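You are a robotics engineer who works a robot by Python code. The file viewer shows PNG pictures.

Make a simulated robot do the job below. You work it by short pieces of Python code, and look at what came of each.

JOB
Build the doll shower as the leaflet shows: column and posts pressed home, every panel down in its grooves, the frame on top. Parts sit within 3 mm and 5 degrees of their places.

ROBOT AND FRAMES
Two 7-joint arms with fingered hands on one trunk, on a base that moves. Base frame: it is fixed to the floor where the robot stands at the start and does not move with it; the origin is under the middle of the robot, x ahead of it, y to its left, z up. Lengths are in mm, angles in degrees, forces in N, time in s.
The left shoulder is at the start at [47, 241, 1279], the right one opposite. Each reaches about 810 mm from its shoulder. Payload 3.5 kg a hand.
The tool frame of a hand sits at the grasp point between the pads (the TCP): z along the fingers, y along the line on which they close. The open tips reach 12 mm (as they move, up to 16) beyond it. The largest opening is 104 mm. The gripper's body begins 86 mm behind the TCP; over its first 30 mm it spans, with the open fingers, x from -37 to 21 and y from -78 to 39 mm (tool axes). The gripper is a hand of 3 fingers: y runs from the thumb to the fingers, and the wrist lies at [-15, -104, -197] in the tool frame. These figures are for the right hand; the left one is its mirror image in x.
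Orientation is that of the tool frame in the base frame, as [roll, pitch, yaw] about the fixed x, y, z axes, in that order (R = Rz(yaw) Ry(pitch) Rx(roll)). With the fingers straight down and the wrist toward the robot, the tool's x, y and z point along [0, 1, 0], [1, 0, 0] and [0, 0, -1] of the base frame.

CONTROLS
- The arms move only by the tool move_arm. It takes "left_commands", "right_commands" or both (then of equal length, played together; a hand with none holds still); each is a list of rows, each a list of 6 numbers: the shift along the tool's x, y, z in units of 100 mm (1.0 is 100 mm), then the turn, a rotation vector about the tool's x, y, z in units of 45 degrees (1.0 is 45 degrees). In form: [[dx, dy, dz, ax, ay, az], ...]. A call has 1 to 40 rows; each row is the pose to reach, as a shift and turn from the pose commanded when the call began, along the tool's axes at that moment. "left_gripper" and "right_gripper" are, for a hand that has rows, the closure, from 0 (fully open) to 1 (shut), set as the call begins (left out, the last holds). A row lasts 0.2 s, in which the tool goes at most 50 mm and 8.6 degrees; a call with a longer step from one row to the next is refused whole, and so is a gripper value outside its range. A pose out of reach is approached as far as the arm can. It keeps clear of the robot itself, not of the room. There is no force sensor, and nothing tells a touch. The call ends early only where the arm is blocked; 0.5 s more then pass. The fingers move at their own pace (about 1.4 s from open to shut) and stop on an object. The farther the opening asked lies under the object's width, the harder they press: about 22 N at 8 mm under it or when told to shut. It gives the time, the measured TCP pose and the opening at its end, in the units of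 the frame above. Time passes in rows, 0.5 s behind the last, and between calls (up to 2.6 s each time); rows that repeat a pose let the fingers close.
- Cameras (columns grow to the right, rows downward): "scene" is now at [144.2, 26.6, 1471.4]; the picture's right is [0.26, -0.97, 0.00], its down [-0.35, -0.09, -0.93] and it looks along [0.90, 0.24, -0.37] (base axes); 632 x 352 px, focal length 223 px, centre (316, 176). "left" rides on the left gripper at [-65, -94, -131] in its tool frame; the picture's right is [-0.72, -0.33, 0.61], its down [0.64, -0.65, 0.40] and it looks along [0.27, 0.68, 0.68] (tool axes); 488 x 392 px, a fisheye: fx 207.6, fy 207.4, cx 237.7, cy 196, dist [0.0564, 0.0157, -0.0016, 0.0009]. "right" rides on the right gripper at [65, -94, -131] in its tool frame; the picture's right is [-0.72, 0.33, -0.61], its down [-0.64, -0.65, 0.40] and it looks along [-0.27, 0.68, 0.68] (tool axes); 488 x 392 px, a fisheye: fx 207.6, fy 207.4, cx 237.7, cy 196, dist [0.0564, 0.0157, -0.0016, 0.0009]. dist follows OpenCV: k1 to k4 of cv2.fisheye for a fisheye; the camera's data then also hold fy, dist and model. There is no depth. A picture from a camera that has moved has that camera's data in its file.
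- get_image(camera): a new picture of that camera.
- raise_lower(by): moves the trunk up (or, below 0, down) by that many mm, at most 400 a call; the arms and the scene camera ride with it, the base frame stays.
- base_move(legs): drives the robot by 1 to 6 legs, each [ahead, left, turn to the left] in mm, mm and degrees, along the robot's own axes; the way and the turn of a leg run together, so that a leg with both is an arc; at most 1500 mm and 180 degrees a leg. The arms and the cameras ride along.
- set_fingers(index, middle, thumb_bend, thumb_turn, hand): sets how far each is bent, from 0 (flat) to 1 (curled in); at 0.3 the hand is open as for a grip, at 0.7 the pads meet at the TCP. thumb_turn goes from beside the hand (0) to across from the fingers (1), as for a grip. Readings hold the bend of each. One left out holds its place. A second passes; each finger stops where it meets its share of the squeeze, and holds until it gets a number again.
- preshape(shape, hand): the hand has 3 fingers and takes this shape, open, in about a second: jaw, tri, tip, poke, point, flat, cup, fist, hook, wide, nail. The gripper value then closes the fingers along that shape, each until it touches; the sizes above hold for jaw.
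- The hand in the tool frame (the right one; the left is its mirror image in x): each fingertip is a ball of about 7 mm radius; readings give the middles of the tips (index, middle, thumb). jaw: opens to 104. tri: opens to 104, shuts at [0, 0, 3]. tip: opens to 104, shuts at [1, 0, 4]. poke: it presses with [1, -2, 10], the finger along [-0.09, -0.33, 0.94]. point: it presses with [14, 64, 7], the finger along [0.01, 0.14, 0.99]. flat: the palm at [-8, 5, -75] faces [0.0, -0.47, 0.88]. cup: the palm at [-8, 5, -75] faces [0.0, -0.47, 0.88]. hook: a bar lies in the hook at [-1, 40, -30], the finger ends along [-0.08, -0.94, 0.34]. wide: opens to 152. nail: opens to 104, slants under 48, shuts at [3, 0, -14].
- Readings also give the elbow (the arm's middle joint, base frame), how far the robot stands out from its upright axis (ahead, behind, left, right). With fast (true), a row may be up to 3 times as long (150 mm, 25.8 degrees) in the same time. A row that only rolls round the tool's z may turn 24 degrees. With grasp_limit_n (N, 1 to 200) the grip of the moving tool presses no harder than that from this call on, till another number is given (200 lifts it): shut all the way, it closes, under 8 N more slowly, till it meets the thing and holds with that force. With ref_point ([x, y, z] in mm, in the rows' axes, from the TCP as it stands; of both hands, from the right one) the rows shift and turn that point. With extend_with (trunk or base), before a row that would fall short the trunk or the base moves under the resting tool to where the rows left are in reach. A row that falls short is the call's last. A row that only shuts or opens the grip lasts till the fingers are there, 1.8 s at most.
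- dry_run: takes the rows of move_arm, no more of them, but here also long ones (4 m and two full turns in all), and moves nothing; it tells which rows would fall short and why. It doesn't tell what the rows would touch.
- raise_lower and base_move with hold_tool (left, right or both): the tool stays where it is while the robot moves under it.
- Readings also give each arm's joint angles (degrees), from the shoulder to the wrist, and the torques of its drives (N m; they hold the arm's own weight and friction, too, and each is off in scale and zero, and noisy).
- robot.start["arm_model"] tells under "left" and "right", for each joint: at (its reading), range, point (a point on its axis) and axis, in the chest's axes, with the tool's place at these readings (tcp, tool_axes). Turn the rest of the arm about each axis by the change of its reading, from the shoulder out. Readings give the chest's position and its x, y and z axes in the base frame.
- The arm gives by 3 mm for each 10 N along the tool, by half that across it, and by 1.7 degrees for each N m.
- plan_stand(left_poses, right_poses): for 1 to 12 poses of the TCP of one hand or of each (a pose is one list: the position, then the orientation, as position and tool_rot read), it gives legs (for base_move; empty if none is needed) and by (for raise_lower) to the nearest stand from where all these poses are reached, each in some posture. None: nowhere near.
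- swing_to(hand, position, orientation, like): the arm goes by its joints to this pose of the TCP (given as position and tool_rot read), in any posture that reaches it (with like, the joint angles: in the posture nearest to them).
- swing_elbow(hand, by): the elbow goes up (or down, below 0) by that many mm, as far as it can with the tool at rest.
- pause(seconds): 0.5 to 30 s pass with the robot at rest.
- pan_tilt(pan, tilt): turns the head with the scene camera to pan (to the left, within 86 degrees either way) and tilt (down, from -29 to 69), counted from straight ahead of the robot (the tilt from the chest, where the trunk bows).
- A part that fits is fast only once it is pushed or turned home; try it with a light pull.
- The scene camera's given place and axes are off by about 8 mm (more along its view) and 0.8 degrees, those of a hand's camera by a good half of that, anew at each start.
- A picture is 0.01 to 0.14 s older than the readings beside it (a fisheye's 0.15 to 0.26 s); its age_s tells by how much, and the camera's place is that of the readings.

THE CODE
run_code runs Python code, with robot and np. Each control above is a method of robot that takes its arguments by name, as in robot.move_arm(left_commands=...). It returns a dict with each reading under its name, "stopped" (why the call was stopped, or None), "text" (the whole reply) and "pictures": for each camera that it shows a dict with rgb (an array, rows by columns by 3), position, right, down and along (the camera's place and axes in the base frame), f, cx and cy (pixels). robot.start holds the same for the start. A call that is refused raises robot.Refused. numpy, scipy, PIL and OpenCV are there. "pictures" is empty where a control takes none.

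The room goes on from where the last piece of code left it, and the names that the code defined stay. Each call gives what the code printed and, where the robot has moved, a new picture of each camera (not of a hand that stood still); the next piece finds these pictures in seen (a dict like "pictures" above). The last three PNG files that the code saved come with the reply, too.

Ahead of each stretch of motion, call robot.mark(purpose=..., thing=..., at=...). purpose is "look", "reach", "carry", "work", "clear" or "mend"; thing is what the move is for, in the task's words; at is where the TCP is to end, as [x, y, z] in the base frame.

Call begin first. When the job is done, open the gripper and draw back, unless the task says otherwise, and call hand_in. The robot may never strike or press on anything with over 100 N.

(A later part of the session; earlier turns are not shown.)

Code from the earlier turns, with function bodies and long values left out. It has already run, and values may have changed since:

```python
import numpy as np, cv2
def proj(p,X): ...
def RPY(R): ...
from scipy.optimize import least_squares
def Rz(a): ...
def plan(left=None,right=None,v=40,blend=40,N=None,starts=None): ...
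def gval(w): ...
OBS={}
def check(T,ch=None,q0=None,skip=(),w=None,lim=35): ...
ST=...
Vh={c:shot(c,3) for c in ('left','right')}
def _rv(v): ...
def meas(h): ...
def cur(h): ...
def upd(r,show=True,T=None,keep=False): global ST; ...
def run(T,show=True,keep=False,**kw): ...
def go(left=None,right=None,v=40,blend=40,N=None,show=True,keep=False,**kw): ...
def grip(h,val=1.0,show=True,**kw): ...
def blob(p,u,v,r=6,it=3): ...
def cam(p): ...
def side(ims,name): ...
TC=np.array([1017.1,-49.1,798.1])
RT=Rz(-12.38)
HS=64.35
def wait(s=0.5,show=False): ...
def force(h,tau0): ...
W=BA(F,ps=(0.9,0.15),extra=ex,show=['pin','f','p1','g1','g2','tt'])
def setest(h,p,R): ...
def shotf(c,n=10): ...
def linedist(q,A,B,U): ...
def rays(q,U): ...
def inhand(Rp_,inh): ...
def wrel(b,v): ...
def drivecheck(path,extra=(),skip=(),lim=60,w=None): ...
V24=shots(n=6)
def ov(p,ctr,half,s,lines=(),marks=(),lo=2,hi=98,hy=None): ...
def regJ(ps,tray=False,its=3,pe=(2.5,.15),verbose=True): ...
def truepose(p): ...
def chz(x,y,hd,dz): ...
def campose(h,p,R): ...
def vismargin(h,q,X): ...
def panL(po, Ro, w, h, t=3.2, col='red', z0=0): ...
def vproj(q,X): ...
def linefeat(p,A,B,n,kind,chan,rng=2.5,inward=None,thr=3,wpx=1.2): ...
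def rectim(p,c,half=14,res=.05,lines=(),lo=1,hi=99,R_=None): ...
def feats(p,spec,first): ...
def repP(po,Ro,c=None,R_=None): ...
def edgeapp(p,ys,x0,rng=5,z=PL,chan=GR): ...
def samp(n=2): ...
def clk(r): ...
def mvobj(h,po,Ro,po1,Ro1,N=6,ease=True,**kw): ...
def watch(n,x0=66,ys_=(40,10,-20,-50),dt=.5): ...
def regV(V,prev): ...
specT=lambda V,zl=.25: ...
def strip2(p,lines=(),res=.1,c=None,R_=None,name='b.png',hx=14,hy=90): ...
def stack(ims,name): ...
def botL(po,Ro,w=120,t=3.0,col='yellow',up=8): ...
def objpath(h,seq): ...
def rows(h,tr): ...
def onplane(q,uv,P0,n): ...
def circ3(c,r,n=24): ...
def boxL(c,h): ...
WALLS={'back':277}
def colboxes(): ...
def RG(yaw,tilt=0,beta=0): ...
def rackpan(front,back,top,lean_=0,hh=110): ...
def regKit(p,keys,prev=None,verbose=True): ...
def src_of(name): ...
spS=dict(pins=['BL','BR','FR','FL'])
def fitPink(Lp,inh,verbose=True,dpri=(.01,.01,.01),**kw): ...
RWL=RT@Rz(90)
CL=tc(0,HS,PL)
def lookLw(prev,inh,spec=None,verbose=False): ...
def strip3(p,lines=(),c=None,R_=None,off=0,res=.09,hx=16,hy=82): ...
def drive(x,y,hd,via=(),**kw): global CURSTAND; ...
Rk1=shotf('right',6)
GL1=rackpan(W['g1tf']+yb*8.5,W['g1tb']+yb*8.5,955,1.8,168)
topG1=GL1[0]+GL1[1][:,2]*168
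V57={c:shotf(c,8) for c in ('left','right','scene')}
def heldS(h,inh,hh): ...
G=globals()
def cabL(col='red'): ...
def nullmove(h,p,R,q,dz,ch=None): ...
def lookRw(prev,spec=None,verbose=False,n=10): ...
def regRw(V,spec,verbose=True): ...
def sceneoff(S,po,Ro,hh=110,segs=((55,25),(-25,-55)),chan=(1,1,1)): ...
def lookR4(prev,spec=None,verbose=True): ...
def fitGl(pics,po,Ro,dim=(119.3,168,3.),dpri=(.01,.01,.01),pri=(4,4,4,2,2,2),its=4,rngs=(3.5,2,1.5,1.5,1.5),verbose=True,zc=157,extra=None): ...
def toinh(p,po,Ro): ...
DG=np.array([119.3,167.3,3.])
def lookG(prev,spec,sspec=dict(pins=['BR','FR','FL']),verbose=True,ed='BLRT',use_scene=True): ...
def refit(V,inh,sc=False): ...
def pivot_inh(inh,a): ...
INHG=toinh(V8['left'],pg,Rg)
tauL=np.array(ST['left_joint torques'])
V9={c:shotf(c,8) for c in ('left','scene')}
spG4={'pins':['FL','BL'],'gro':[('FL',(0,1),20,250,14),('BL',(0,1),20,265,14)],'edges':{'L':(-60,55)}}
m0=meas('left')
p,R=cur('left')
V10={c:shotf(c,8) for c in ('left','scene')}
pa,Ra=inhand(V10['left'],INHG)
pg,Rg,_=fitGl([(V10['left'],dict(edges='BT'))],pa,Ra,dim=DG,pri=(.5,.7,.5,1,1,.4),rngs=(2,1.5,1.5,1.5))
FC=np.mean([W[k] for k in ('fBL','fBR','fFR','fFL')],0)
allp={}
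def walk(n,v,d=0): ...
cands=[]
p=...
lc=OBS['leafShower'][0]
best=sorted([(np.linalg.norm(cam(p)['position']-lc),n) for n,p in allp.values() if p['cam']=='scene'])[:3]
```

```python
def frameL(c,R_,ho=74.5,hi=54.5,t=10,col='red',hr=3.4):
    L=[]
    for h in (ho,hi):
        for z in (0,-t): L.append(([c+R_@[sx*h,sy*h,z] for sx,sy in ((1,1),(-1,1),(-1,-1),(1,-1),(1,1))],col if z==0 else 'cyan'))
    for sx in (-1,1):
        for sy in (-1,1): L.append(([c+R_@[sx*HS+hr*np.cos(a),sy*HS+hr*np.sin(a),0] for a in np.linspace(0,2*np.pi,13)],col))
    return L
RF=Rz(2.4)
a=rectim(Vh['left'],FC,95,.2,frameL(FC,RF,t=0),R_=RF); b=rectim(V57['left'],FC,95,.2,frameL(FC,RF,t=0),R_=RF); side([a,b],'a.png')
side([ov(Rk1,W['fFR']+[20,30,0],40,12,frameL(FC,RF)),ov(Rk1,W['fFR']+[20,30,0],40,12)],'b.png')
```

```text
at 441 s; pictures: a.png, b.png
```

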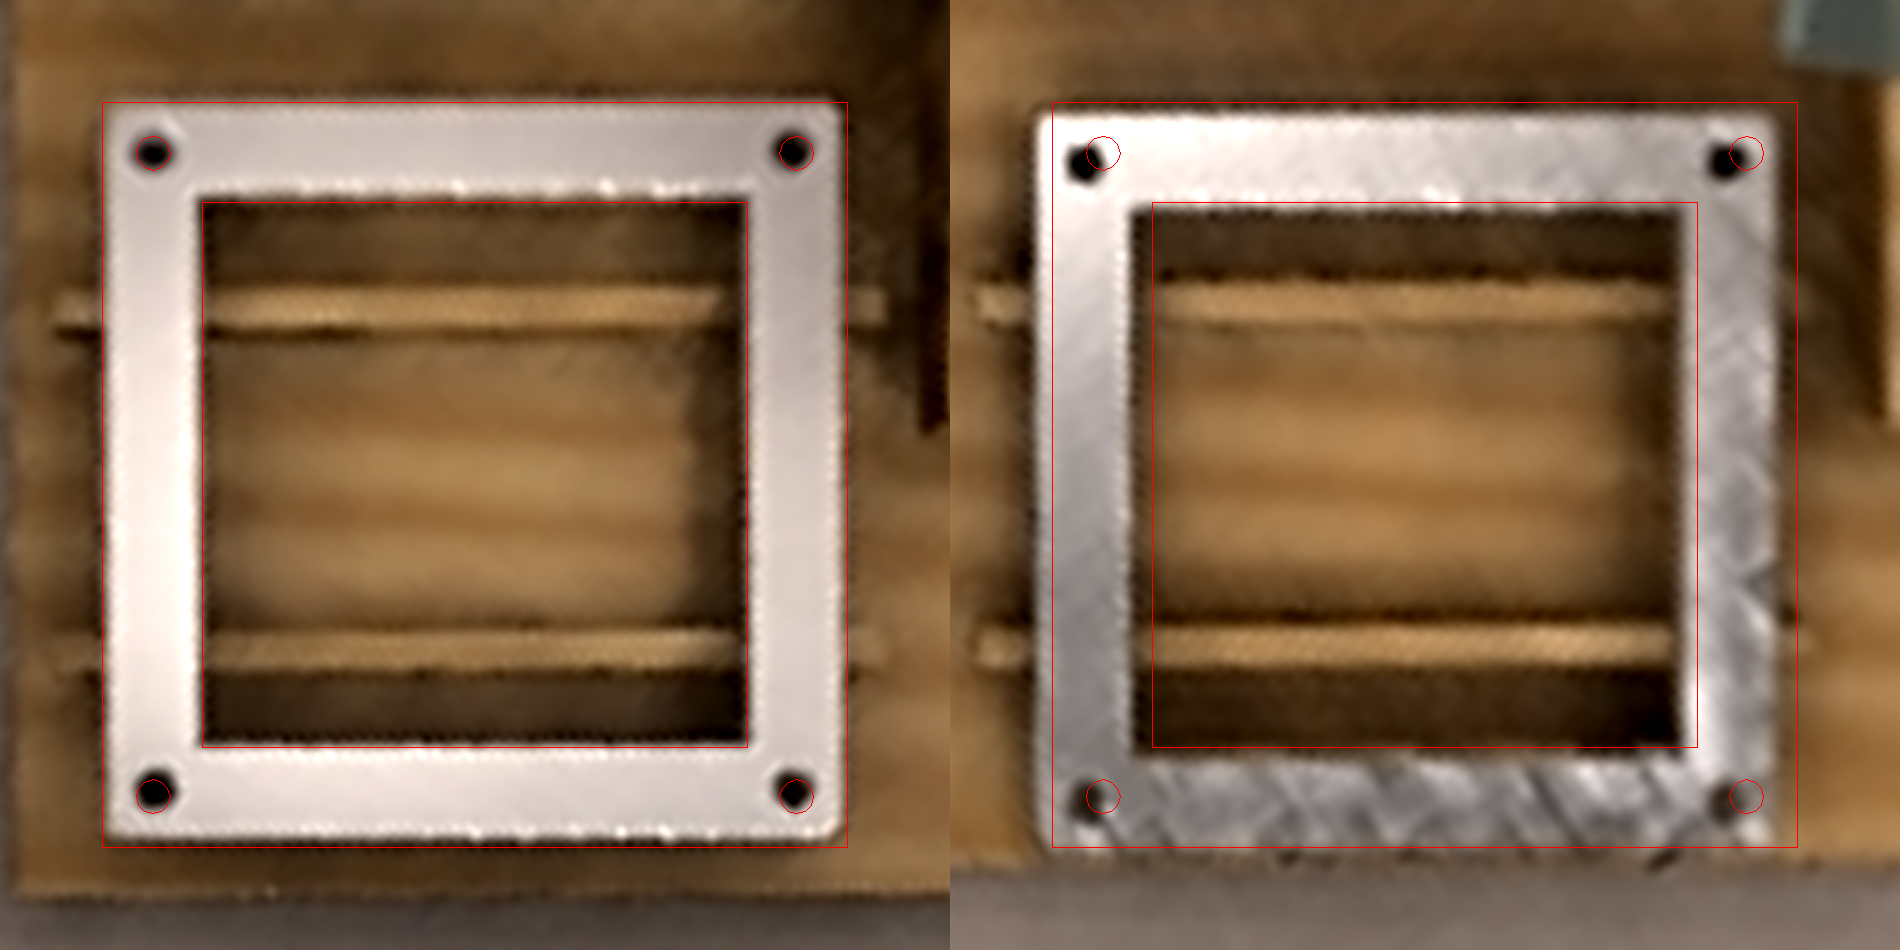

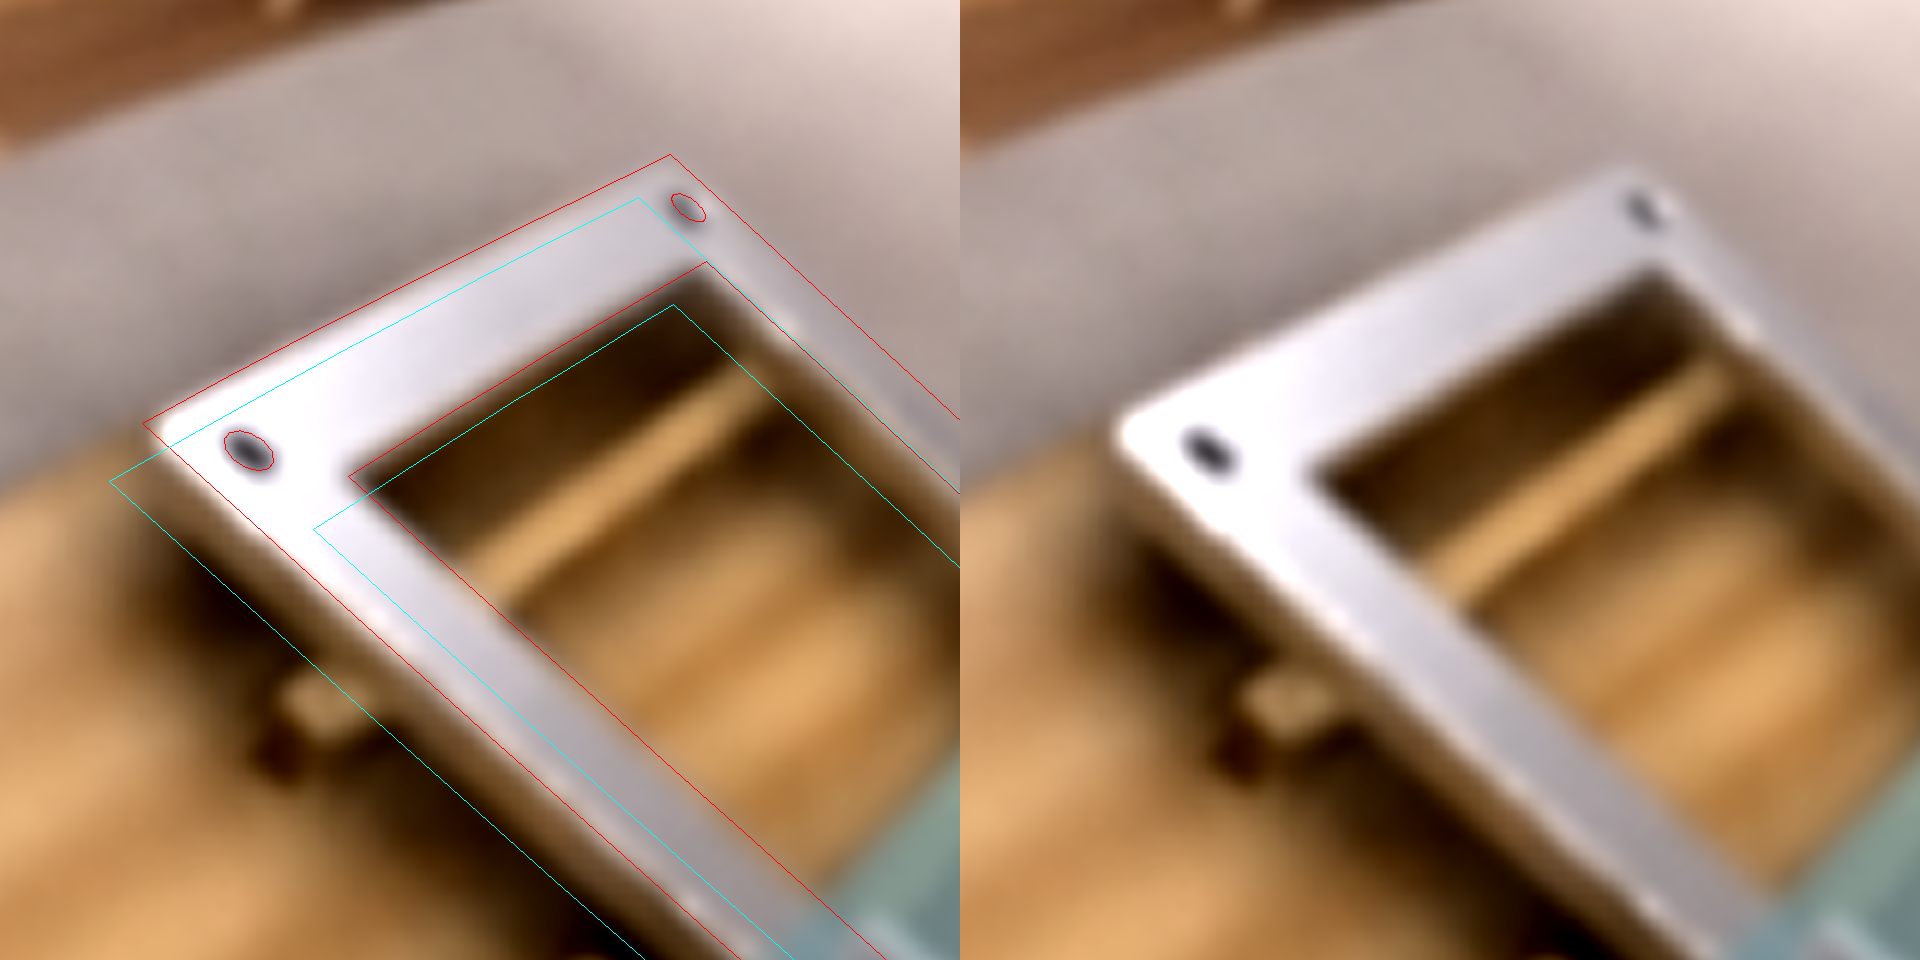

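```python
STK=(426,450,0); b=ST['robot x, y, heading']
p,R=cur('left')
RFL=RG(2.4,2); pFr=FC+RF@[0,64.5,0]
relL=np.array([pFr[0]-STK[0],pFr[1]-STK[1],1030]); relR_=np.array([topG1[0]-STK[0],topG1[1]-STK[1]-2,1110])
RRg=RG(182.7,8)
wL=[(p+[0,0,52],R),(p+RT@[-40,70,75],R),(wrel(b,relL),Rz(b[2])@RFL)]
wR=[(wrel(b,(420,-60,1160)),Rz(b[2])@RRg),(wrel(b,relR_),Rz(b[2])@RRg)]
T=plan(left=wL,right=wR,v=34,blend=50)
qe=check(T,w={'right':30,'left':32},lim=40,skip=('wleft',))
print([np.round(RT.T@(x[0]-TC)).tolist() for x in T['left'][:9]])
ch=chz(*STK,40)
T2={'left':[(np.array([*pFr[:2],z]),RFL) for z in np.linspace(1030,806,8)],'right':[(np.array([*topG1[:2],z]),RRg) for z in np.linspace(1110,943,8)]}
_=check(T2,ch=ch,q0=qe,w={'right':30,'left':32},lim=50)
for h,(pp,RR_),X in (('left',T2['left'][0],[W[k] for k in ('fBL','fBR','fFR','fFL')]),('left',T2['left'][-2],[W[k] for k in ('fBL','fBR','fFR','fFL')]),('left',T2['left'][-1],[W[k] for k in ('fBL','fBR','fFR','fFL')])):
    q=campose(h,pp,RR_); print([round(vismargin(h,q,x)) for x in X])
```

```text
left rows 15 ikerr 0.0 limit margin (22, 4) q [38.0, 88.0, -52.0, 122.0, 116.0, -56.0, -69.0] elbow [ 764.5  621.5 1296.7] {'pBL': (39, 'finger', 0), 'pFL': (36, 'finger', 3), 'coltube': (38, 'finger', 0), 'colhead': (22, 'finger', 0), 'colarm': (29, 'finger', 0)}
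right rows 15 ikerr 0.0 limit margin (40, 5) q [89.0, 19.0, -89.0, 98.0, 99.0, -47.0, -19.0] elbow [ 613.8 -256.2 1291.8] {}
arm-arm 152
[[-1.0, 64.0, 271.0], [-1.0, 64.0, 291.0], [-6.0, 72.0, 315.0], [-20.0, 97.0, 327.0], [-36.0, 124.0, 335.0], [-57.0, 147.0, 331.0], [-80.0, 167.0, 318.0], [-104.0, 187.0, 305.0], [-127.0, 206.0, 293.0]]
left rows 8 ikerr 0.0 limit margin (23, 4) q [24.0, 62.0, -62.0, 89.0, 108.0, -44.0, -92.0] elbow [ 536.7  944.2 1170.6] {'table': (14, 'thumb', 7), 'frame': (-9, 'finger', 7)}
right rows 8 ikerr 0.0 limit margin (38, 2) q [70.0, 15.0, -96.0, 84.0, 94.0, -35.0, -35.0] elbow [ 738.7  156.8 1201.3] {'glass1': (11, 'thumb', 7)}
arm-arm 150
[27, 2, 63, 79]
[1, -40, 51, 64]
[3, -42, 54, 52]
at 441 s; pictures: none, as the robot has not moved
```

```python
robot.mark(purpose='clear',thing='glass panel (left side)',at=[round(float(a)) for a in wL[-1][0]])
grip('left',gval(16),show=False)
run(T,left_gripper=gval(32),right_gripper=gval(30))
drivecheck([(440,310,-13),STK])
```

```text
left meas-cmd [-1.8 -1.   1.5] [0.17, 0.14, -0.0]
    right meas-cmd [-0.8 -0.3 -0.3] [-0.13, -0.05, -0.1]
t 445.8 base [454.8, 174.9, -26.5] chest [474.0, 162.4, 1319.0] trunk [-412.0, 342.0]
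  left [857.2, 302.9, 1031.5] [178.1, 0.2, -24.1] w 32.5 q [40.8, 87.8, -55.6, 122.0, 115.8, -55.9, -68.1] el [764.0, 619.3, 1300.2]
  right [845.6, 71.4, 1109.7] [172.1, 0.1, 156.1] w 29.0 q [88.0, 19.0, -88.8, 98.0, 98.5, -46.8, -19.2] el [612.7, -256.8, 1290.5]
drive {'leafBath': (51, 'rthumb', [455.0, 175.0])}
at 446 s; pictures: scene, right, left
```

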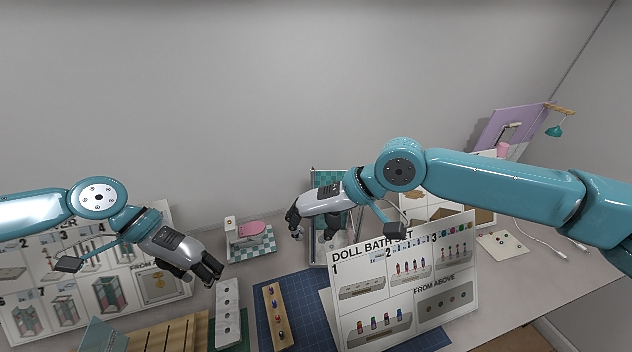

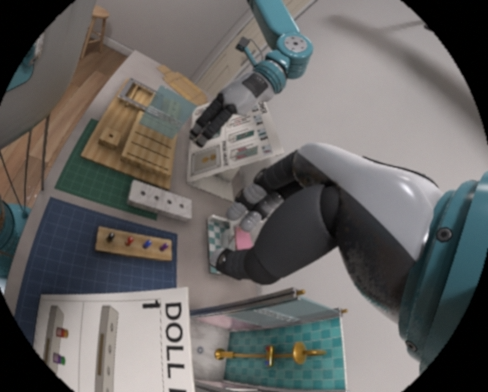

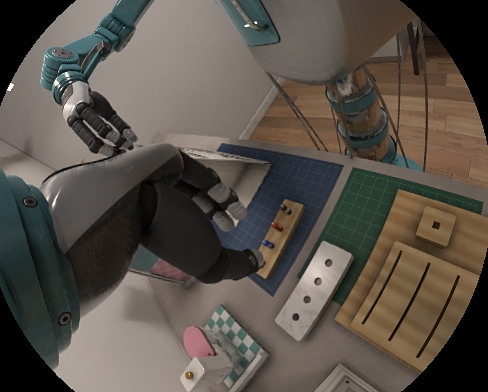

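```python
robot.mark(purpose='reach',thing='glass panel (right side) and top frame',at=[822,532,1110])
drive(*STK,via=[(432,312,-13)])
wait(0.5)
K={c:shotf(c,8) for c in ('left','right','scene')}
side([ov(K['left'],FC,110,4.5,frameL(FC,RF,74,55,8)),ov(K['scene'],(FC+topG1)/2-[0,0,40],100,5,frameL(FC,RF,74,55,8)+panL(*GL1,119.3,167.3),hy=80)],'a.png')
```

```text
t 448.6 base [430.8, 443.3, -0.3] chest [448.4, 447.4, 1318.4] trunk [-413.0, 341.0]
  left [730.3, 742.7, 1034.1] [178.2, 0.1, 2.3] w 32.6 q [40.9, 87.7, -55.5, 121.9, 115.8, -56.0, -68.1] el [506.8, 986.7, 1299.3]
  right [822.6, 530.0, 1110.7] [171.8, 0.0, -177.5] w 29.0 q [88.1, 19.0, -88.7, 98.0, 98.6, -46.8, -19.3] el [761.2, 134.5, 1292.5]
at 449 s; pictures: scene, right, left, a.png
```

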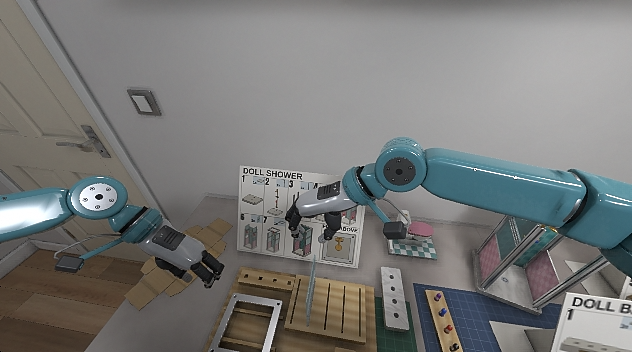

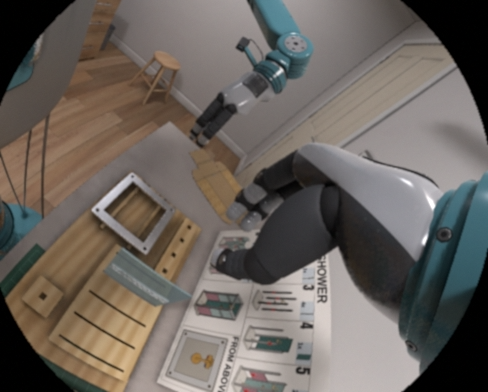

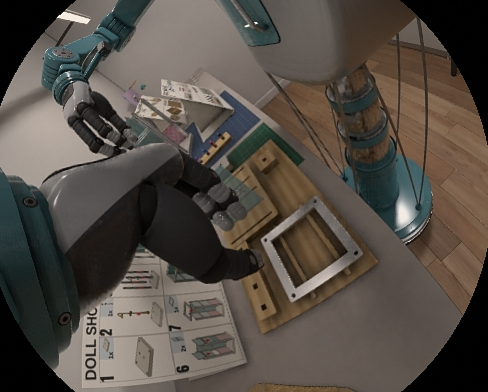

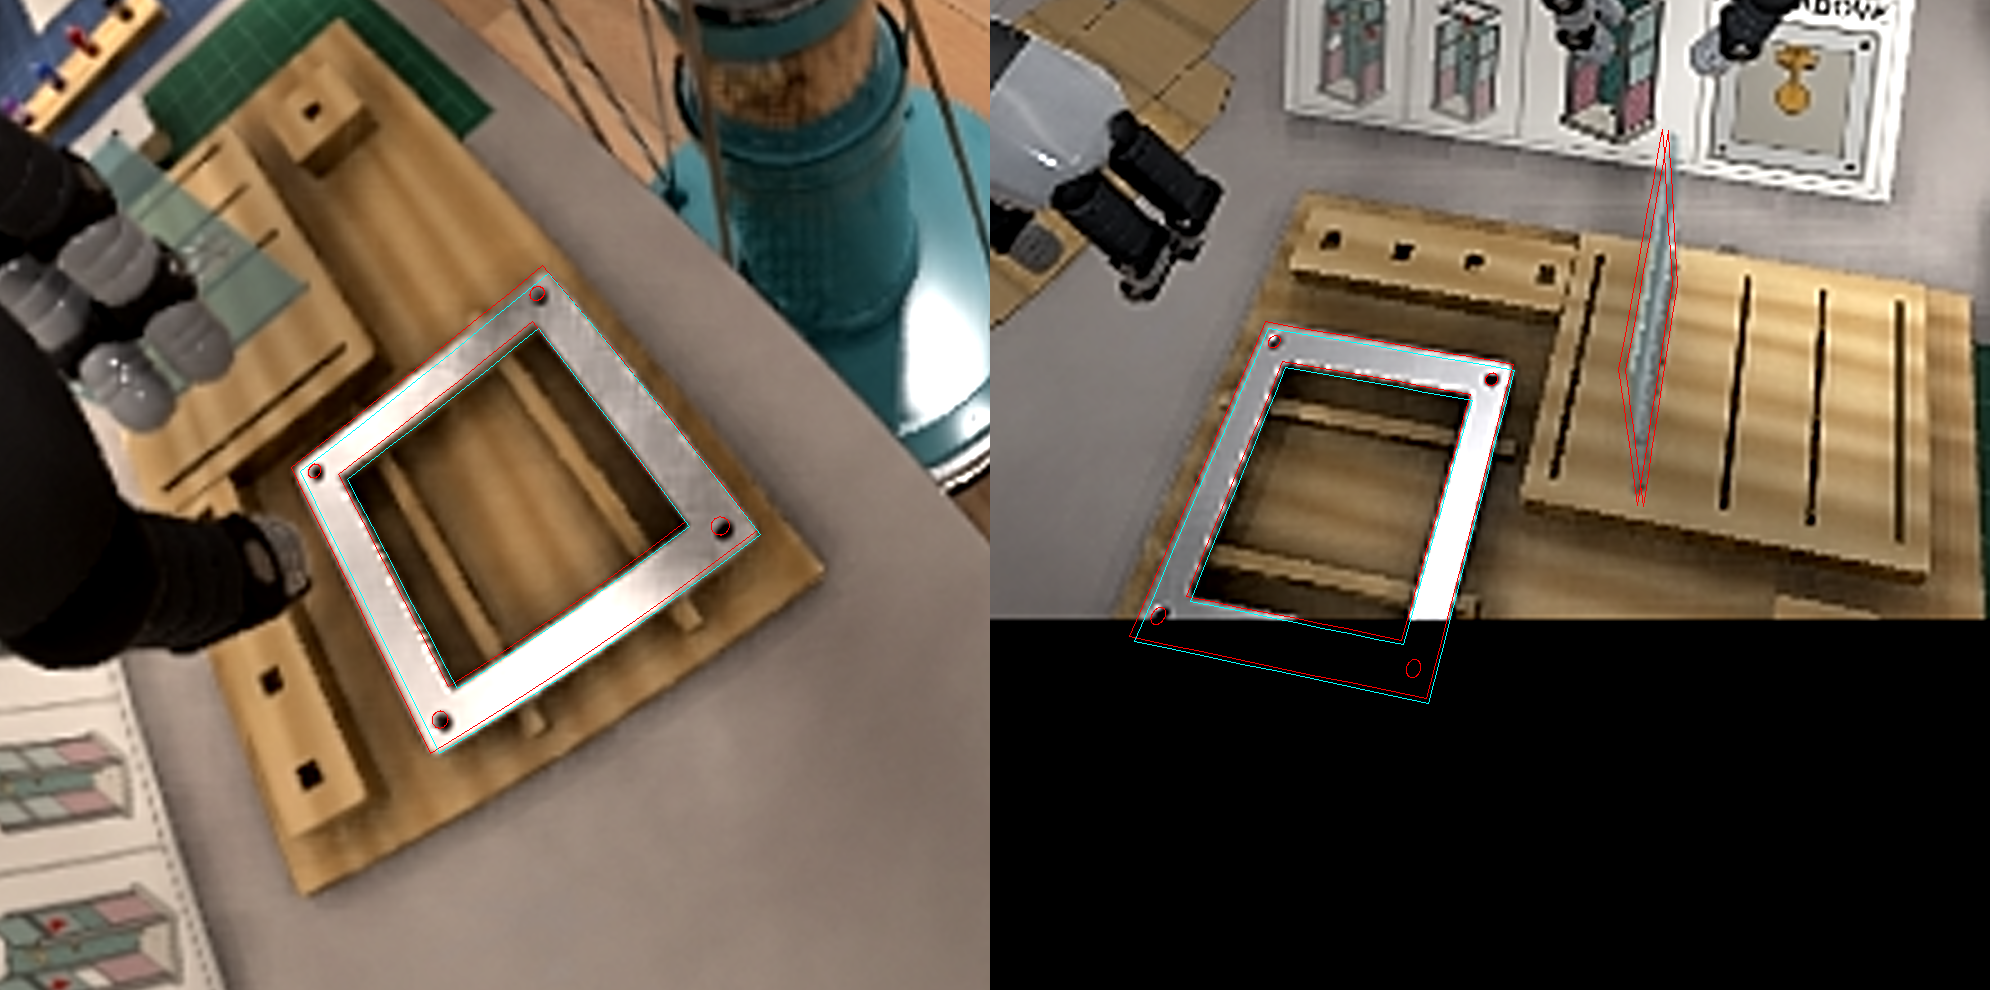

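```python
FH={'BL':(1,1),'BR':(1,-1),'FR':(-1,-1),'FL':(-1,1)}
def fitFr(pics,c,R_,dim=(74,55,HS),dpri=(.01,.01,.01),pri=(5,5,5,3,3,3),its=4,rngs=(3,2,1.5,1.5,1.5),verbose=True,piv=(0,0,0),extra=None):
    piv=np.array(piv,float)
    def mk(x):
        Rn=R_@_rv(np.radians(x[3:6])); return c+R_@(x[:3]+piv)-Rn@piv,Rn,np.array(dim)+x[6:9]
    x=np.zeros(9)
    for it in range(its):
        p_,Rn,d_=mk(x); Ls=[]; Ps=[]
        for p,o in pics:
            q=cam(p); sg=o.get('sg',{'left':.3,'right':.45,'scene':.35}[p['cam']])
            for k in o.get('edges',('oB','oL','oF','oR','iB','iL','iF','iR')):
                sp=(-.88,.88)
                if isinstance(k,tuple): k,sp=k
                n=np.array({'B':(1,0,0),'F':(-1,0,0),'L':(0,1,0),'R':(0,-1,0)}[k[1]],float); t=np.array([-n[1],n[0],0]); j=0 if k[0]=='o' else 1
                a,b=n+t*sp[0],n+t*sp[1]
                U=linefeat(p,p_+Rn@a*d_[j],p_+Rn@b*d_[j],o.get('n',20),'edge',o.get('chan',(0,0,1)),rng=rngs[it],inward=Rn@n*(-1 if j==0 else 1),thr=o.get('thr',8))
                if len(U)>3: Ls.append((p['cam'][0]+k,q,a,b,j,rays(q,U),sg))
            for k in o.get('holes',()):
                X=p_+Rn@[FH[k][0]*d_[2],FH[k][1]*d_[2],0]; d=np.linalg.norm(q['position']-X); Ps.append((p['cam'][0]+k,q,FH[k],np.array(blob(p,*proj(q,X),max(3.5,1500/d))[1:3]),sg*o.get('sh',2.5)))
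        def res(x,show=False):
            p_,Rn,d_=mk(x); o=[]
            for nm,q,a,b,j,d,sg in Ls:
                r=linedist(q,p_+Rn@a*d_[j],p_+Rn@b*d_[j],d); o.append(r/(sg*np.sqrt(len(d)/4)))
                if show: print('%s%d:%.1f(%.1f)'%(nm,len(d),np.median(r),np.std(r)),end=' ')
            for nm,q,s_,uv,sg in Ps:
                r=proj(q,p_+Rn@[s_[0]*d_[2],s_[1]*d_[2],0])-uv; o.append(r/sg)
                if show: print(nm,np.round(r,1),end=' ')
            return np.concatenate(o+[x/np.array(list(pri)+list(dpri))]+([extra(*mk(x))] if extra else []))
        s=least_squares(res,x,loss='cauchy',f_scale=1.5); x=s.x
    if verbose: res(x,True); print('\nx',np.round(x,2).tolist(),'sd',np.round(np.sqrt(np.diag(np.linalg.pinv(s.jac.T@s.jac))),2).tolist())
    return mk(x)
for c in K: K[c]['E']=np.zeros(6)
cf,Rf,DF=fitFr([(K['left'],dict(holes=list(FH)))],FC,RF,dpri=(1,1,.01),pri=(5,5,5,.3,.3,2)); print(cf,RPY(Rf),DF)
cf2,Rf2,DF2=fitFr([(Vh['left'],dict(holes=list(FH),sh=.8))],FC,RF,dpri=(1,1,.01),pri=(5,5,8,.3,.3,2)); print(cf2,RPY(Rf2),DF2)
cf3,Rf3,_=fitFr([(K['right'],dict(holes=list(FH)))],FC,RF,dim=DF,pri=(5,5,5,.3,.3,2)); print(cf3,RPY(Rf3))
g1,Rg1,_=fitGl([(K['right'],dict(edges='LRT',z=(.2,.96)))],*GL1,dim=DG,pri=(3,3,1,.3,1.5,.5),rngs=(3.5,2.5,2,1.5)); print(g1,g1+Rg1@[0,0,167.3],RPY(Rg1))
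side([ov(K['left'],FC,70,7,frameL(cf,Rf,DF[0],DF[1],8)),ov(K['right'],topG1-[0,0,60],55,9,panL(g1,Rg1,*DG))],'a.png')
```

```text
loB11:0.1(0.0) loL20:-0.1(0.1) loF20:-0.0(0.1) loR20:0.0(0.1) liB20:-0.2(0.1) liL20:0.1(0.0) liF20:-0.0(0.1) liR20:0.1(0.1) lBL [-0.2  0.1] lBR [-0.1  0. ] lFR [ 0.3 -0.3] lFL [-0.2 -0.2] 
x [-0.26, 1.4, -0.7, -0.08, -0.05, -0.11, 0.09, 0.2, -0.0] sd [0.4, 0.95, 2.1, 0.24, 0.28, 0.18, 0.46, 0.35, 0.01]
[732.6 682.7 808.1] [-0.1 -0.1  2.3] [74.1 55.2 64.3]
loB20:0.1(0.0) loL20:-0.1(0.0) loF20:-0.0(0.1) loR20:0.0(0.0) liB20:-0.0(0.1) liL20:0.1(0.0) liF20:0.0(0.0) liR20:0.0(0.0) lBL [ 0.1 -0.1] lBR [0.1 0. ] lFR [0.1 0. ] lFL [-0.1  0.1] 
x [1.67, -0.14, -3.85, 0.01, -0.02, 0.19, 0.06, 0.42, -0.0] sd [0.31, 0.21, 1.35, 0.28, 0.27, 0.13, 0.27, 0.23, 0.01]
[734.6 681.3 805. ] [ 0.  -0.   2.6] [74.1 55.4 64.3]
roB20:0.3(0.2) roL18:0.1(0.3) roF20:0.1(0.0) roR20:0.2(0.1) riB20:-0.3(0.1) riL20:-0.3(0.2) riF20:-0.2(0.0) riR20:-0.3(0.1) rBL [-0.3  0.9] rBR [-0.1  0.4] rFR [-0.4 -0.1] rFL [-0.8  1. ] 
x [0.03, -0.22, -3.94, -0.04, 0.08, 0.04, 0.0, -0.0, -0.0] sd [0.29, 0.9, 1.43, 0.27, 0.3, 0.34, 0.01, 0.01, 0.01]
[732.9 681.1 804.9] [-0.   0.1  2.4]
rL20:-0.0(0.1) rR19:0.2(0.2) rT20:0.0(0.2) 
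x [-4.15, 0.89, 0.15, 0.09, -1.13, -0.43, 0.0, 0.0, 0.0] sd [0.5, 0.44, 0.96, 0.27, 0.64, 0.47, 0.01, 0.01, 0.01]
[821.7 528.  787.3] [821.9 530.  954.6] [ 0.1  0.7 92.3]
at 449 s; pictures: a.png
```

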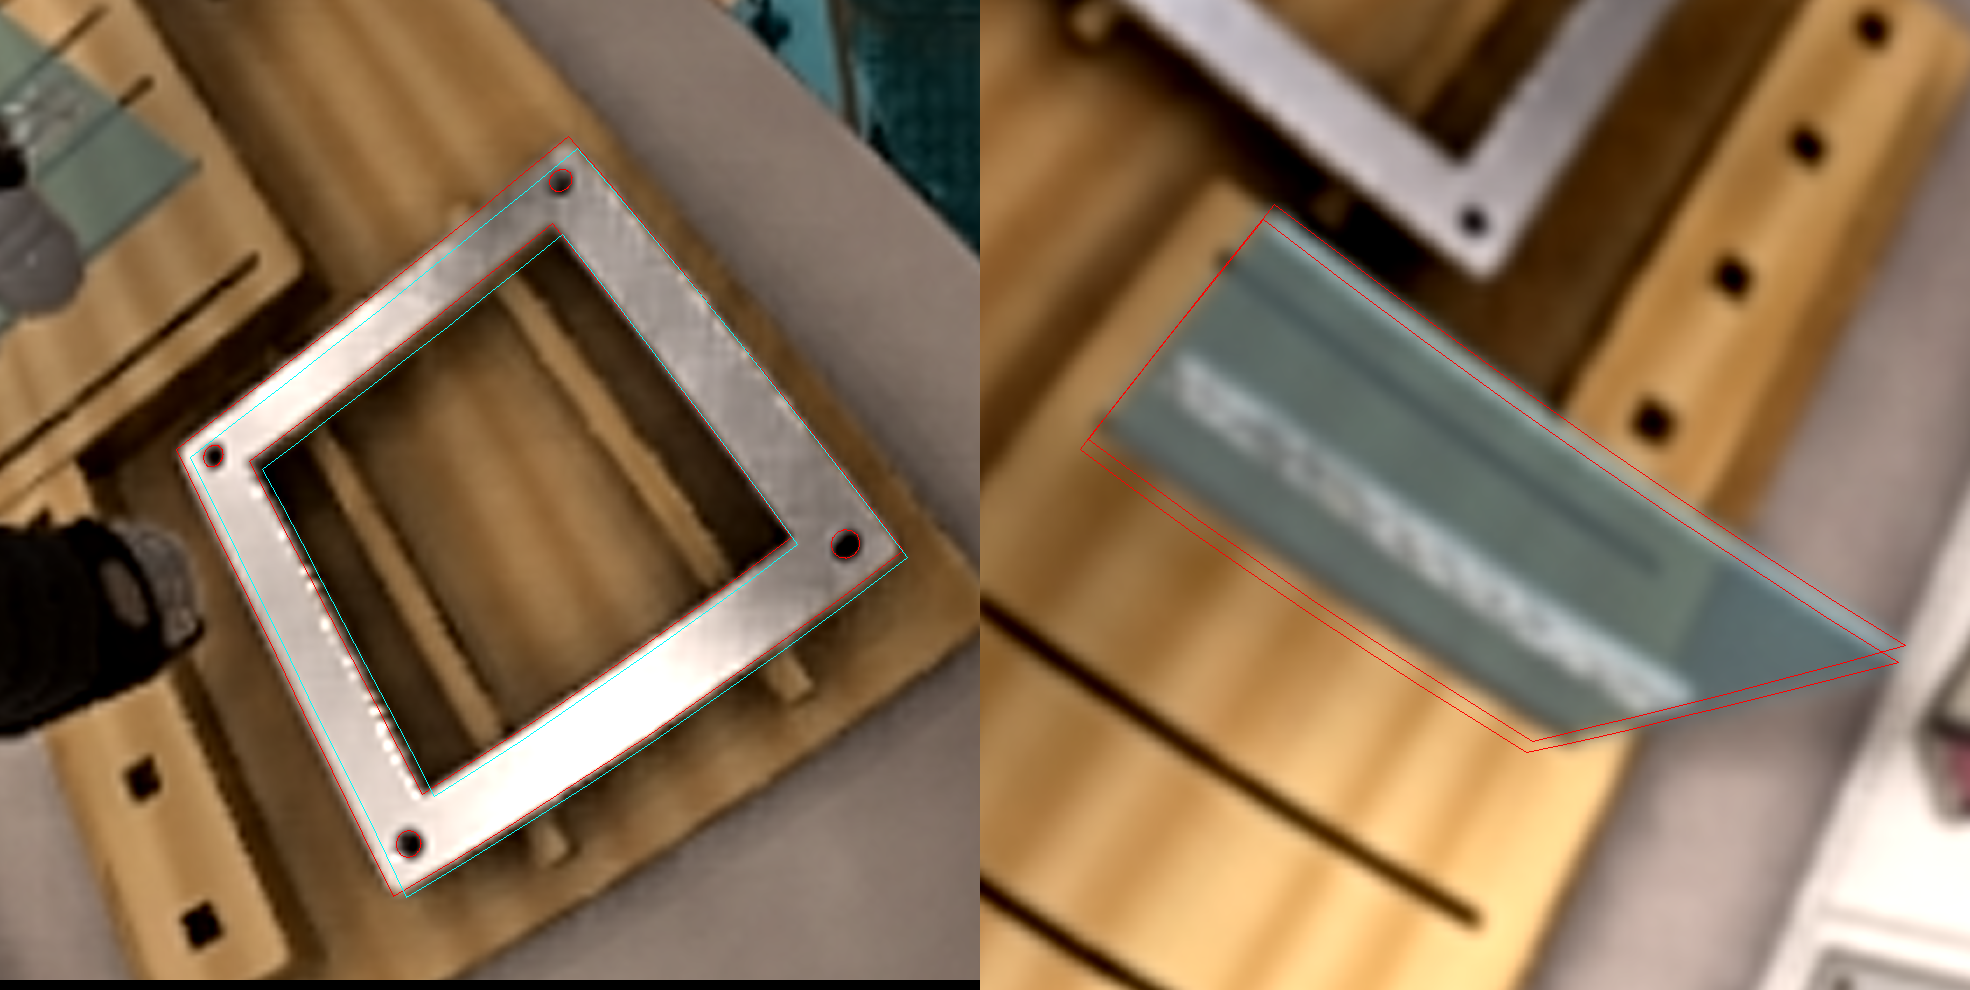

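```python
DF=np.array([74.1,55.3,HS])
for h in ('left','right'): setest(h,*truepose(K[h]))
yawF=2.4; RF=Rz(yawF); RFL=RG(yawF,2); cfk=np.array([*cf[:2],807.]); barL=cfk+RF@[0,64.7,0]
tg=g1+Rg1@[0,0,167.3]; RRg=RG(182.6,8)
robot.mark(purpose='reach',thing='glass panel (right side) and top frame',at=[round(float(a)) for a in tg-[0,0,11]])
go(left=[(barL+[0,0,26],RFL)],right=[(tg+[0,0,24],RRg)],v=32)
wait(0.5)
K2={c:shotf(c,8) for c in ('left','right','scene')}
for c in K2: K2[c]['E']=np.zeros(6)
cf,Rf,_=fitFr([(K2['left'],dict(holes=['BL','FL','FR'],edges=['oL','oF',('oR',(-.88,-.3)),'iL','iF',('iR',(-.88,-.3))]))],cfk,RF,dim=DF,pri=(4,4,4,.3,.3,1),rngs=(4,3,2,1.5)); print(cf,RPY(Rf))
g1,Rg1,_=fitGl([(K2['right'],dict(edges='LRT',z=(.2,.96)))],g1,Rg1,dim=DG,pri=(3,3,2,.3,1,.5),rngs=(3.5,2.5,2,1.5)); print(g1,g1+Rg1@[0,0,167.3],RPY(Rg1))
print(truepose(K2['left'])[0],cur('left')[0],truepose(K2['right'])[0],cur('right')[0])
side([ov(K2['left'],(290,240),110,4.5,frameL(cf,Rf,DF[0],DF[1],8)),ov(K2['right'],(205,260),100,5,panL(g1,Rg1,*DG))],'a.png')
print(ST['left_fingertips'],ST['right_fingertips'])
```

```text
left meas-cmd [-0.5 -1.5 -0.1] [-0.01, 0.2, 0.0]
    right meas-cmd [0.  0.5 1.1] [0.2, 0.01, 0.0]
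t 451.4 base [430.8, 443.6, -0.3] chest [449.1, 447.7, 1318.4] trunk [-413.0, 341.0]
  left [729.4, 745.9, 832.9] [178.0, 0.2, 2.4] w 32.6 q [25.8, 67.2, -63.6, 95.4, 109.3, -43.8, -88.8] el [536.0, 956.3, 1192.7]
  right [821.9, 530.5, 979.7] [171.8, 0.0, -177.4] w 29.0 q [74.1, 17.1, -95.0, 90.0, 91.7, -37.7, -28.7] el [746.7, 140.1, 1217.4]
loL11:-0.1(0.1) loF20:-0.1(0.1) loR20:0.1(0.1) liL9:0.1(0.1) liF20:0.1(0.0) liR20:-0.0(0.1) lBL [0.3 5.5] lFL [-0.  -0.3] lFR [-0.   0.1] 
x [-0.28, -0.82, -0.1, -0.13, -0.09, 0.3, -0.0, 0.0, -0.0] sd [0.11, 0.6, 0.66, 0.23, 0.25, 0.15, 0.01, 0.01, 0.01]
[732.3 681.9 806.9] [-0.1 -0.1  2.7]
rL20:0.1(0.2) rR19:-0.0(0.3) rT9:0.1(0.1) 
x [0.57, 0.19, 2.55, -0.02, -0.52, -0.08, 0.0, 0.0, 0.0] sd [0.85, 0.32, 1.3, 0.23, 0.59, 0.45, 0.01, 0.01, 0.01]
[821.5 530.  789.8] [821.7 530.5 957.1] [ 0.1  0.2 92.2]
[729.1 747.4 832.4] [729.7 746.8 833. ] [822.1 530.3 979.4] [821.9 530.2 978.9]
[[-6.3, 22.9, 4.2], [10.5, 23.2, 4.5], [0.0, -24.2, 3.0]] [[6.2, 21.9, 4.2], [-10.9, 21.7, 4.2], [0.3, -21.3, 3.4]]
at 452 s; pictures: scene, right, left, a.png
```

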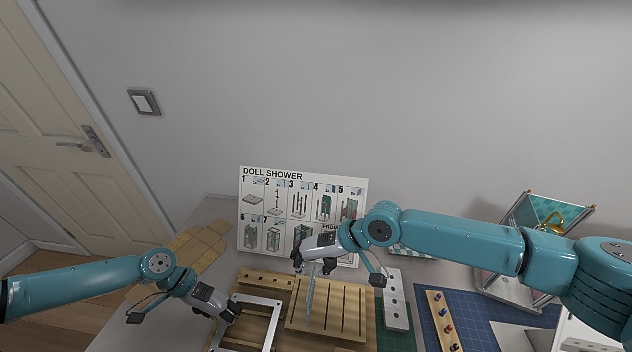

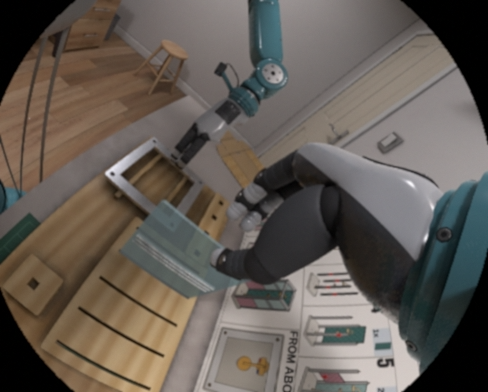

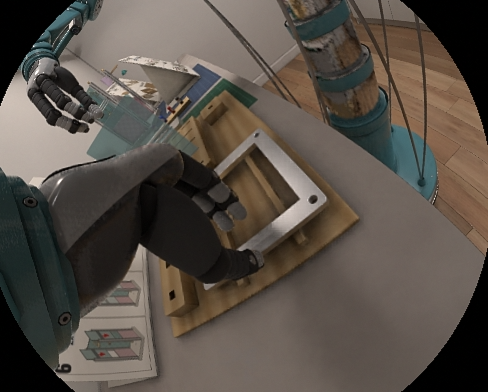

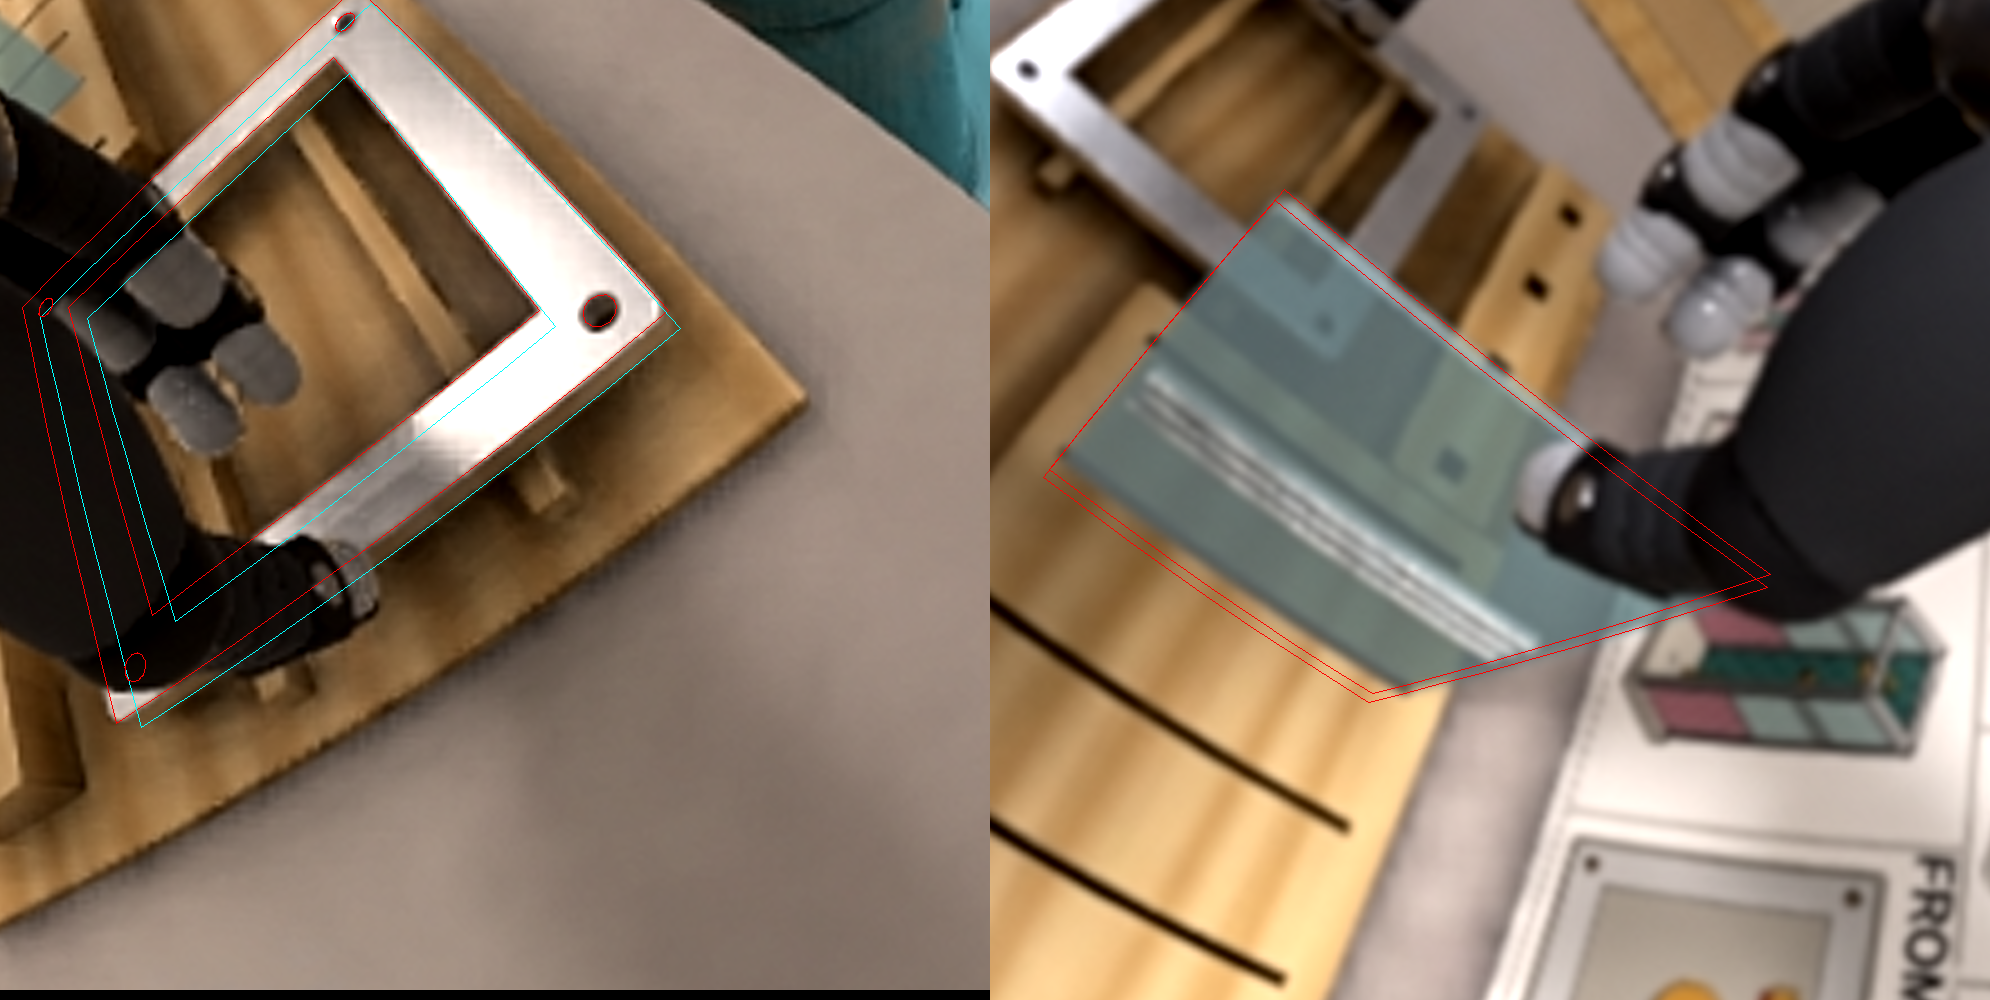

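```python
for h in ('left','right'): setest(h,*truepose(K2[h]))
yawF=2.6; RF=Rz(yawF); RFL=RG(yawF,2); barL=cf+RF@[0,64.7,0]
tg=g1+Rg1@[0,0,167.3]; tg[2]=956.3
go(left=[(barL+RF@[0,-.6,-.7],RFL)],right=[(tg+[0,-.3,-11.5],RRg)],N=4,keep=True)
grip('right',1.0,grasp_limit_n=12,show=False)
upd(robot.set_fingers(thumb_turn=1.0,hand='right'),False,None,True)
K3={c:shotf(c,6) for c in ('left','right')}
for c in K3: K3[c]['E']=np.zeros(6)
cf3,Rf3,_=fitFr([(K3['left'],dict(holes=['FL','FR'],edges=['oL','oF',('oR',(-.88,-.3)),'iL','iF',('iR',(-.88,-.3))]))],cf,Rf,dim=DF,pri=(4,4,4,.3,.3,1)); pt,Rt_=truepose(K3['left'])
print([np.round(Rf3.T@(pt+Rt_@np.array(t)-cf3),1) for t in ST['left_fingertips']])
print(ST['right_gripper_width'],ST['right_fingertips'])
```

```text
left meas-cmd [ 1.1 -1.  -0. ] [-0.3, -0.01, -0.0]
    right meas-cmd [ 0.6 -0.9  0.7] [0.2, 0.01, 0.0]
t 453.1 base [430.8, 443.6, -0.3] chest [449.1, 447.6, 1318.3] trunk [-413.0, 341.0]
  left [730.5, 744.9, 806.2] [177.7, 0.0, 2.6] w 32.6 q [26.1, 63.7, -66.1, 90.0, 111.5, -42.2, -93.3] el [541.9, 945.4, 1174.4]
  right [822.3, 529.3, 945.5] [171.8, 0.0, -177.4] w 29.0 q [70.0, 15.8, -95.5, 85.8, 91.4, -36.0, -33.1] el [740.8, 148.4, 1197.1]
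loL10:-0.1(0.1) loF20:-0.0(0.0) loR20:0.1(0.1) liL7:0.1(0.1) liF20:0.1(0.1) liR20:-0.1(0.0) lFL [ 0.1 -0.2] lFR [1.9 1.6] 
x [-0.89, -1.65, -0.55, -0.31, 0.01, -0.13, -0.0, 0.0, 0.0] sd [0.11, 0.93, 0.88, 0.32, 0.23, 0.15, 0.01, 0.01, 0.01]
[array([-5.2, 41.6, -3.2]), array([11.6, 41.2, -3.5]), array([ 1.1, 88.7, -3.5])]
0.0 [[7.3, 3.8, 5.0], [-9.4, 5.5, 3.5], [1.7, -9.7, 2.9]]
at 456 s; pictures: scene, right, left
```

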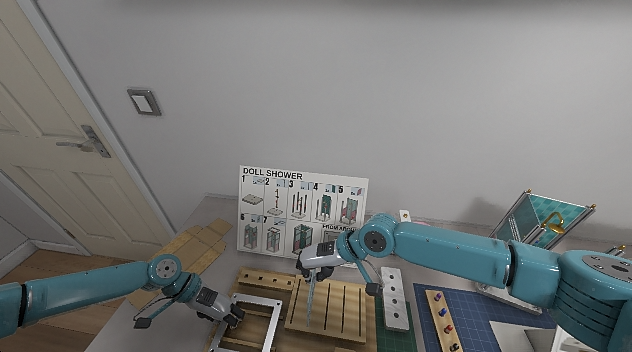

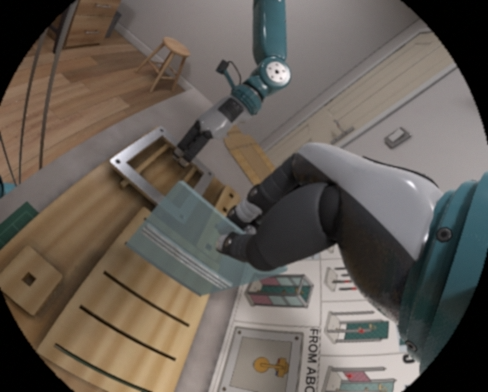

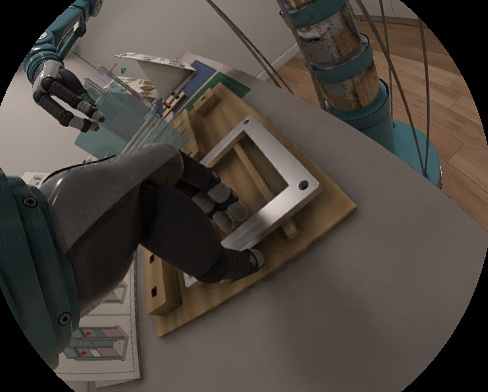

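```python
grip('left',1.0,grasp_limit_n=22,show=False)
print(ST['left_gripper_width'],ST['left_fingertips'],ST['left_bend'])
upd(robot.set_fingers(thumb_turn=1.0,hand='left'),False,None,True)
print(ST['left_gripper_width'],ST['left_fingertips'],ST['left_bend'])
def fitFL(Lp,c,R_,verbose=True,pri=(2,2,2,3,3,2),holes_=('FL',),rngs=(4,3,2,1.5),**kw):
    return fitFr([(Lp,dict(holes=list(holes_),edges=['oL','oF',('oR',(-.88,-.3)),'iL','iF',('iR',(-.88,-.3))],**kw))],c,R_,dim=DF,pri=pri,rngs=rngs,piv=(0,64.7,-4),verbose=verbose)[:2]
L4=shotf('left',6); L4['E']=np.zeros(6)
cf4,Rf4=fitFL(L4,cf3,Rf3); INHF=toinh(L4,cf4,Rf4); print(cf4,RPY(Rf4),INHF[0])
pl,Rl=cur('left'); pr,Rr=cur('right')
robot.mark(purpose='carry',thing='glass panel (right side) and top frame',at=[round(float(a)) for a in pr+[0,0,40]])
go(left=[(pl+[0,0,25],Rl)],right=[(pr+[0,0,40],Rr)],N=6,keep=True)
wait(0.5)
K5={c:shotf(c,8) for c in ('left','right','scene')}
for c in K5: K5[c]['E']=np.zeros(6)
side([ov(K5['left'],(270,210),110,4.5,frameL(*inhand(K5['left'],INHF),DF[0],DF[1],8)),ov(K5['right'],(205,220),100,5)],'a.png')
print(ST['left_gripper_width'],ST['left_fingertips'],ST['right_fingertips'])
```

```text
16.1 [[-5.7, 12.5, 3.9], [11.0, 13.5, 3.9], [-0.1, -17.1, 2.7]] [0.66, 0.65, 0.63, 1.0]
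13.6 [[-6.5, 12.7, 2.8], [10.7, 11.7, 4.2], [-1.5, -15.4, 2.3]] [0.66, 0.66, 0.63, 1.0]
loL11:-0.1(0.1) loF20:-0.0(0.1) loR20:0.1(0.1) liL7:0.0(0.0) liF20:0.0(0.1) liR20:-0.1(0.1) lFL [ 0.1 -0.2] 
x [-0.95, -1.74, -0.58, -0.18, -0.18, 2.46, -0.0, 0.0, -0.0] sd [0.19, 0.96, 1.19, 0.31, 0.33, 0.17, 0.01, 0.01, 0.01]
[733.4 678.6 806. ] [-0.6 -0.2  5. ] [ 0.7 66.2  2.7]
    left meas-cmd [-0.5 -1.   0.5] [-0.2, -0.01, 0.0]
    right meas-cmd [-0.4  1.5 -0.1] [0.1, 0.0, 0.0]
t 460.0 base [430.8, 443.6, -0.3] chest [447.8, 446.4, 1318.6] trunk [-413.0, 341.0]
  left [728.9, 744.9, 831.7] [177.8, 0.0, 2.6] w 13.6 q [26.9, 67.1, -65.6, 95.1, 110.4, -42.6, -89.6] el [539.1, 951.8, 1195.0]
  right [821.3, 531.7, 984.7] [171.9, 0.0, -177.4] w 0.0 q [74.7, 17.1, -95.1, 90.5, 91.7, -37.8, -28.0] el [742.5, 142.6, 1223.8]
13.6 [[-6.5, 12.7, 2.8], [10.9, 12.9, 4.0], [-1.5, -15.4, 2.3]] [[7.3, 3.8, 5.0], [-9.4, 5.5, 3.5], [1.7, -9.7, 2.9]]
at 461 s; pictures: scene, right, left, a.png
```

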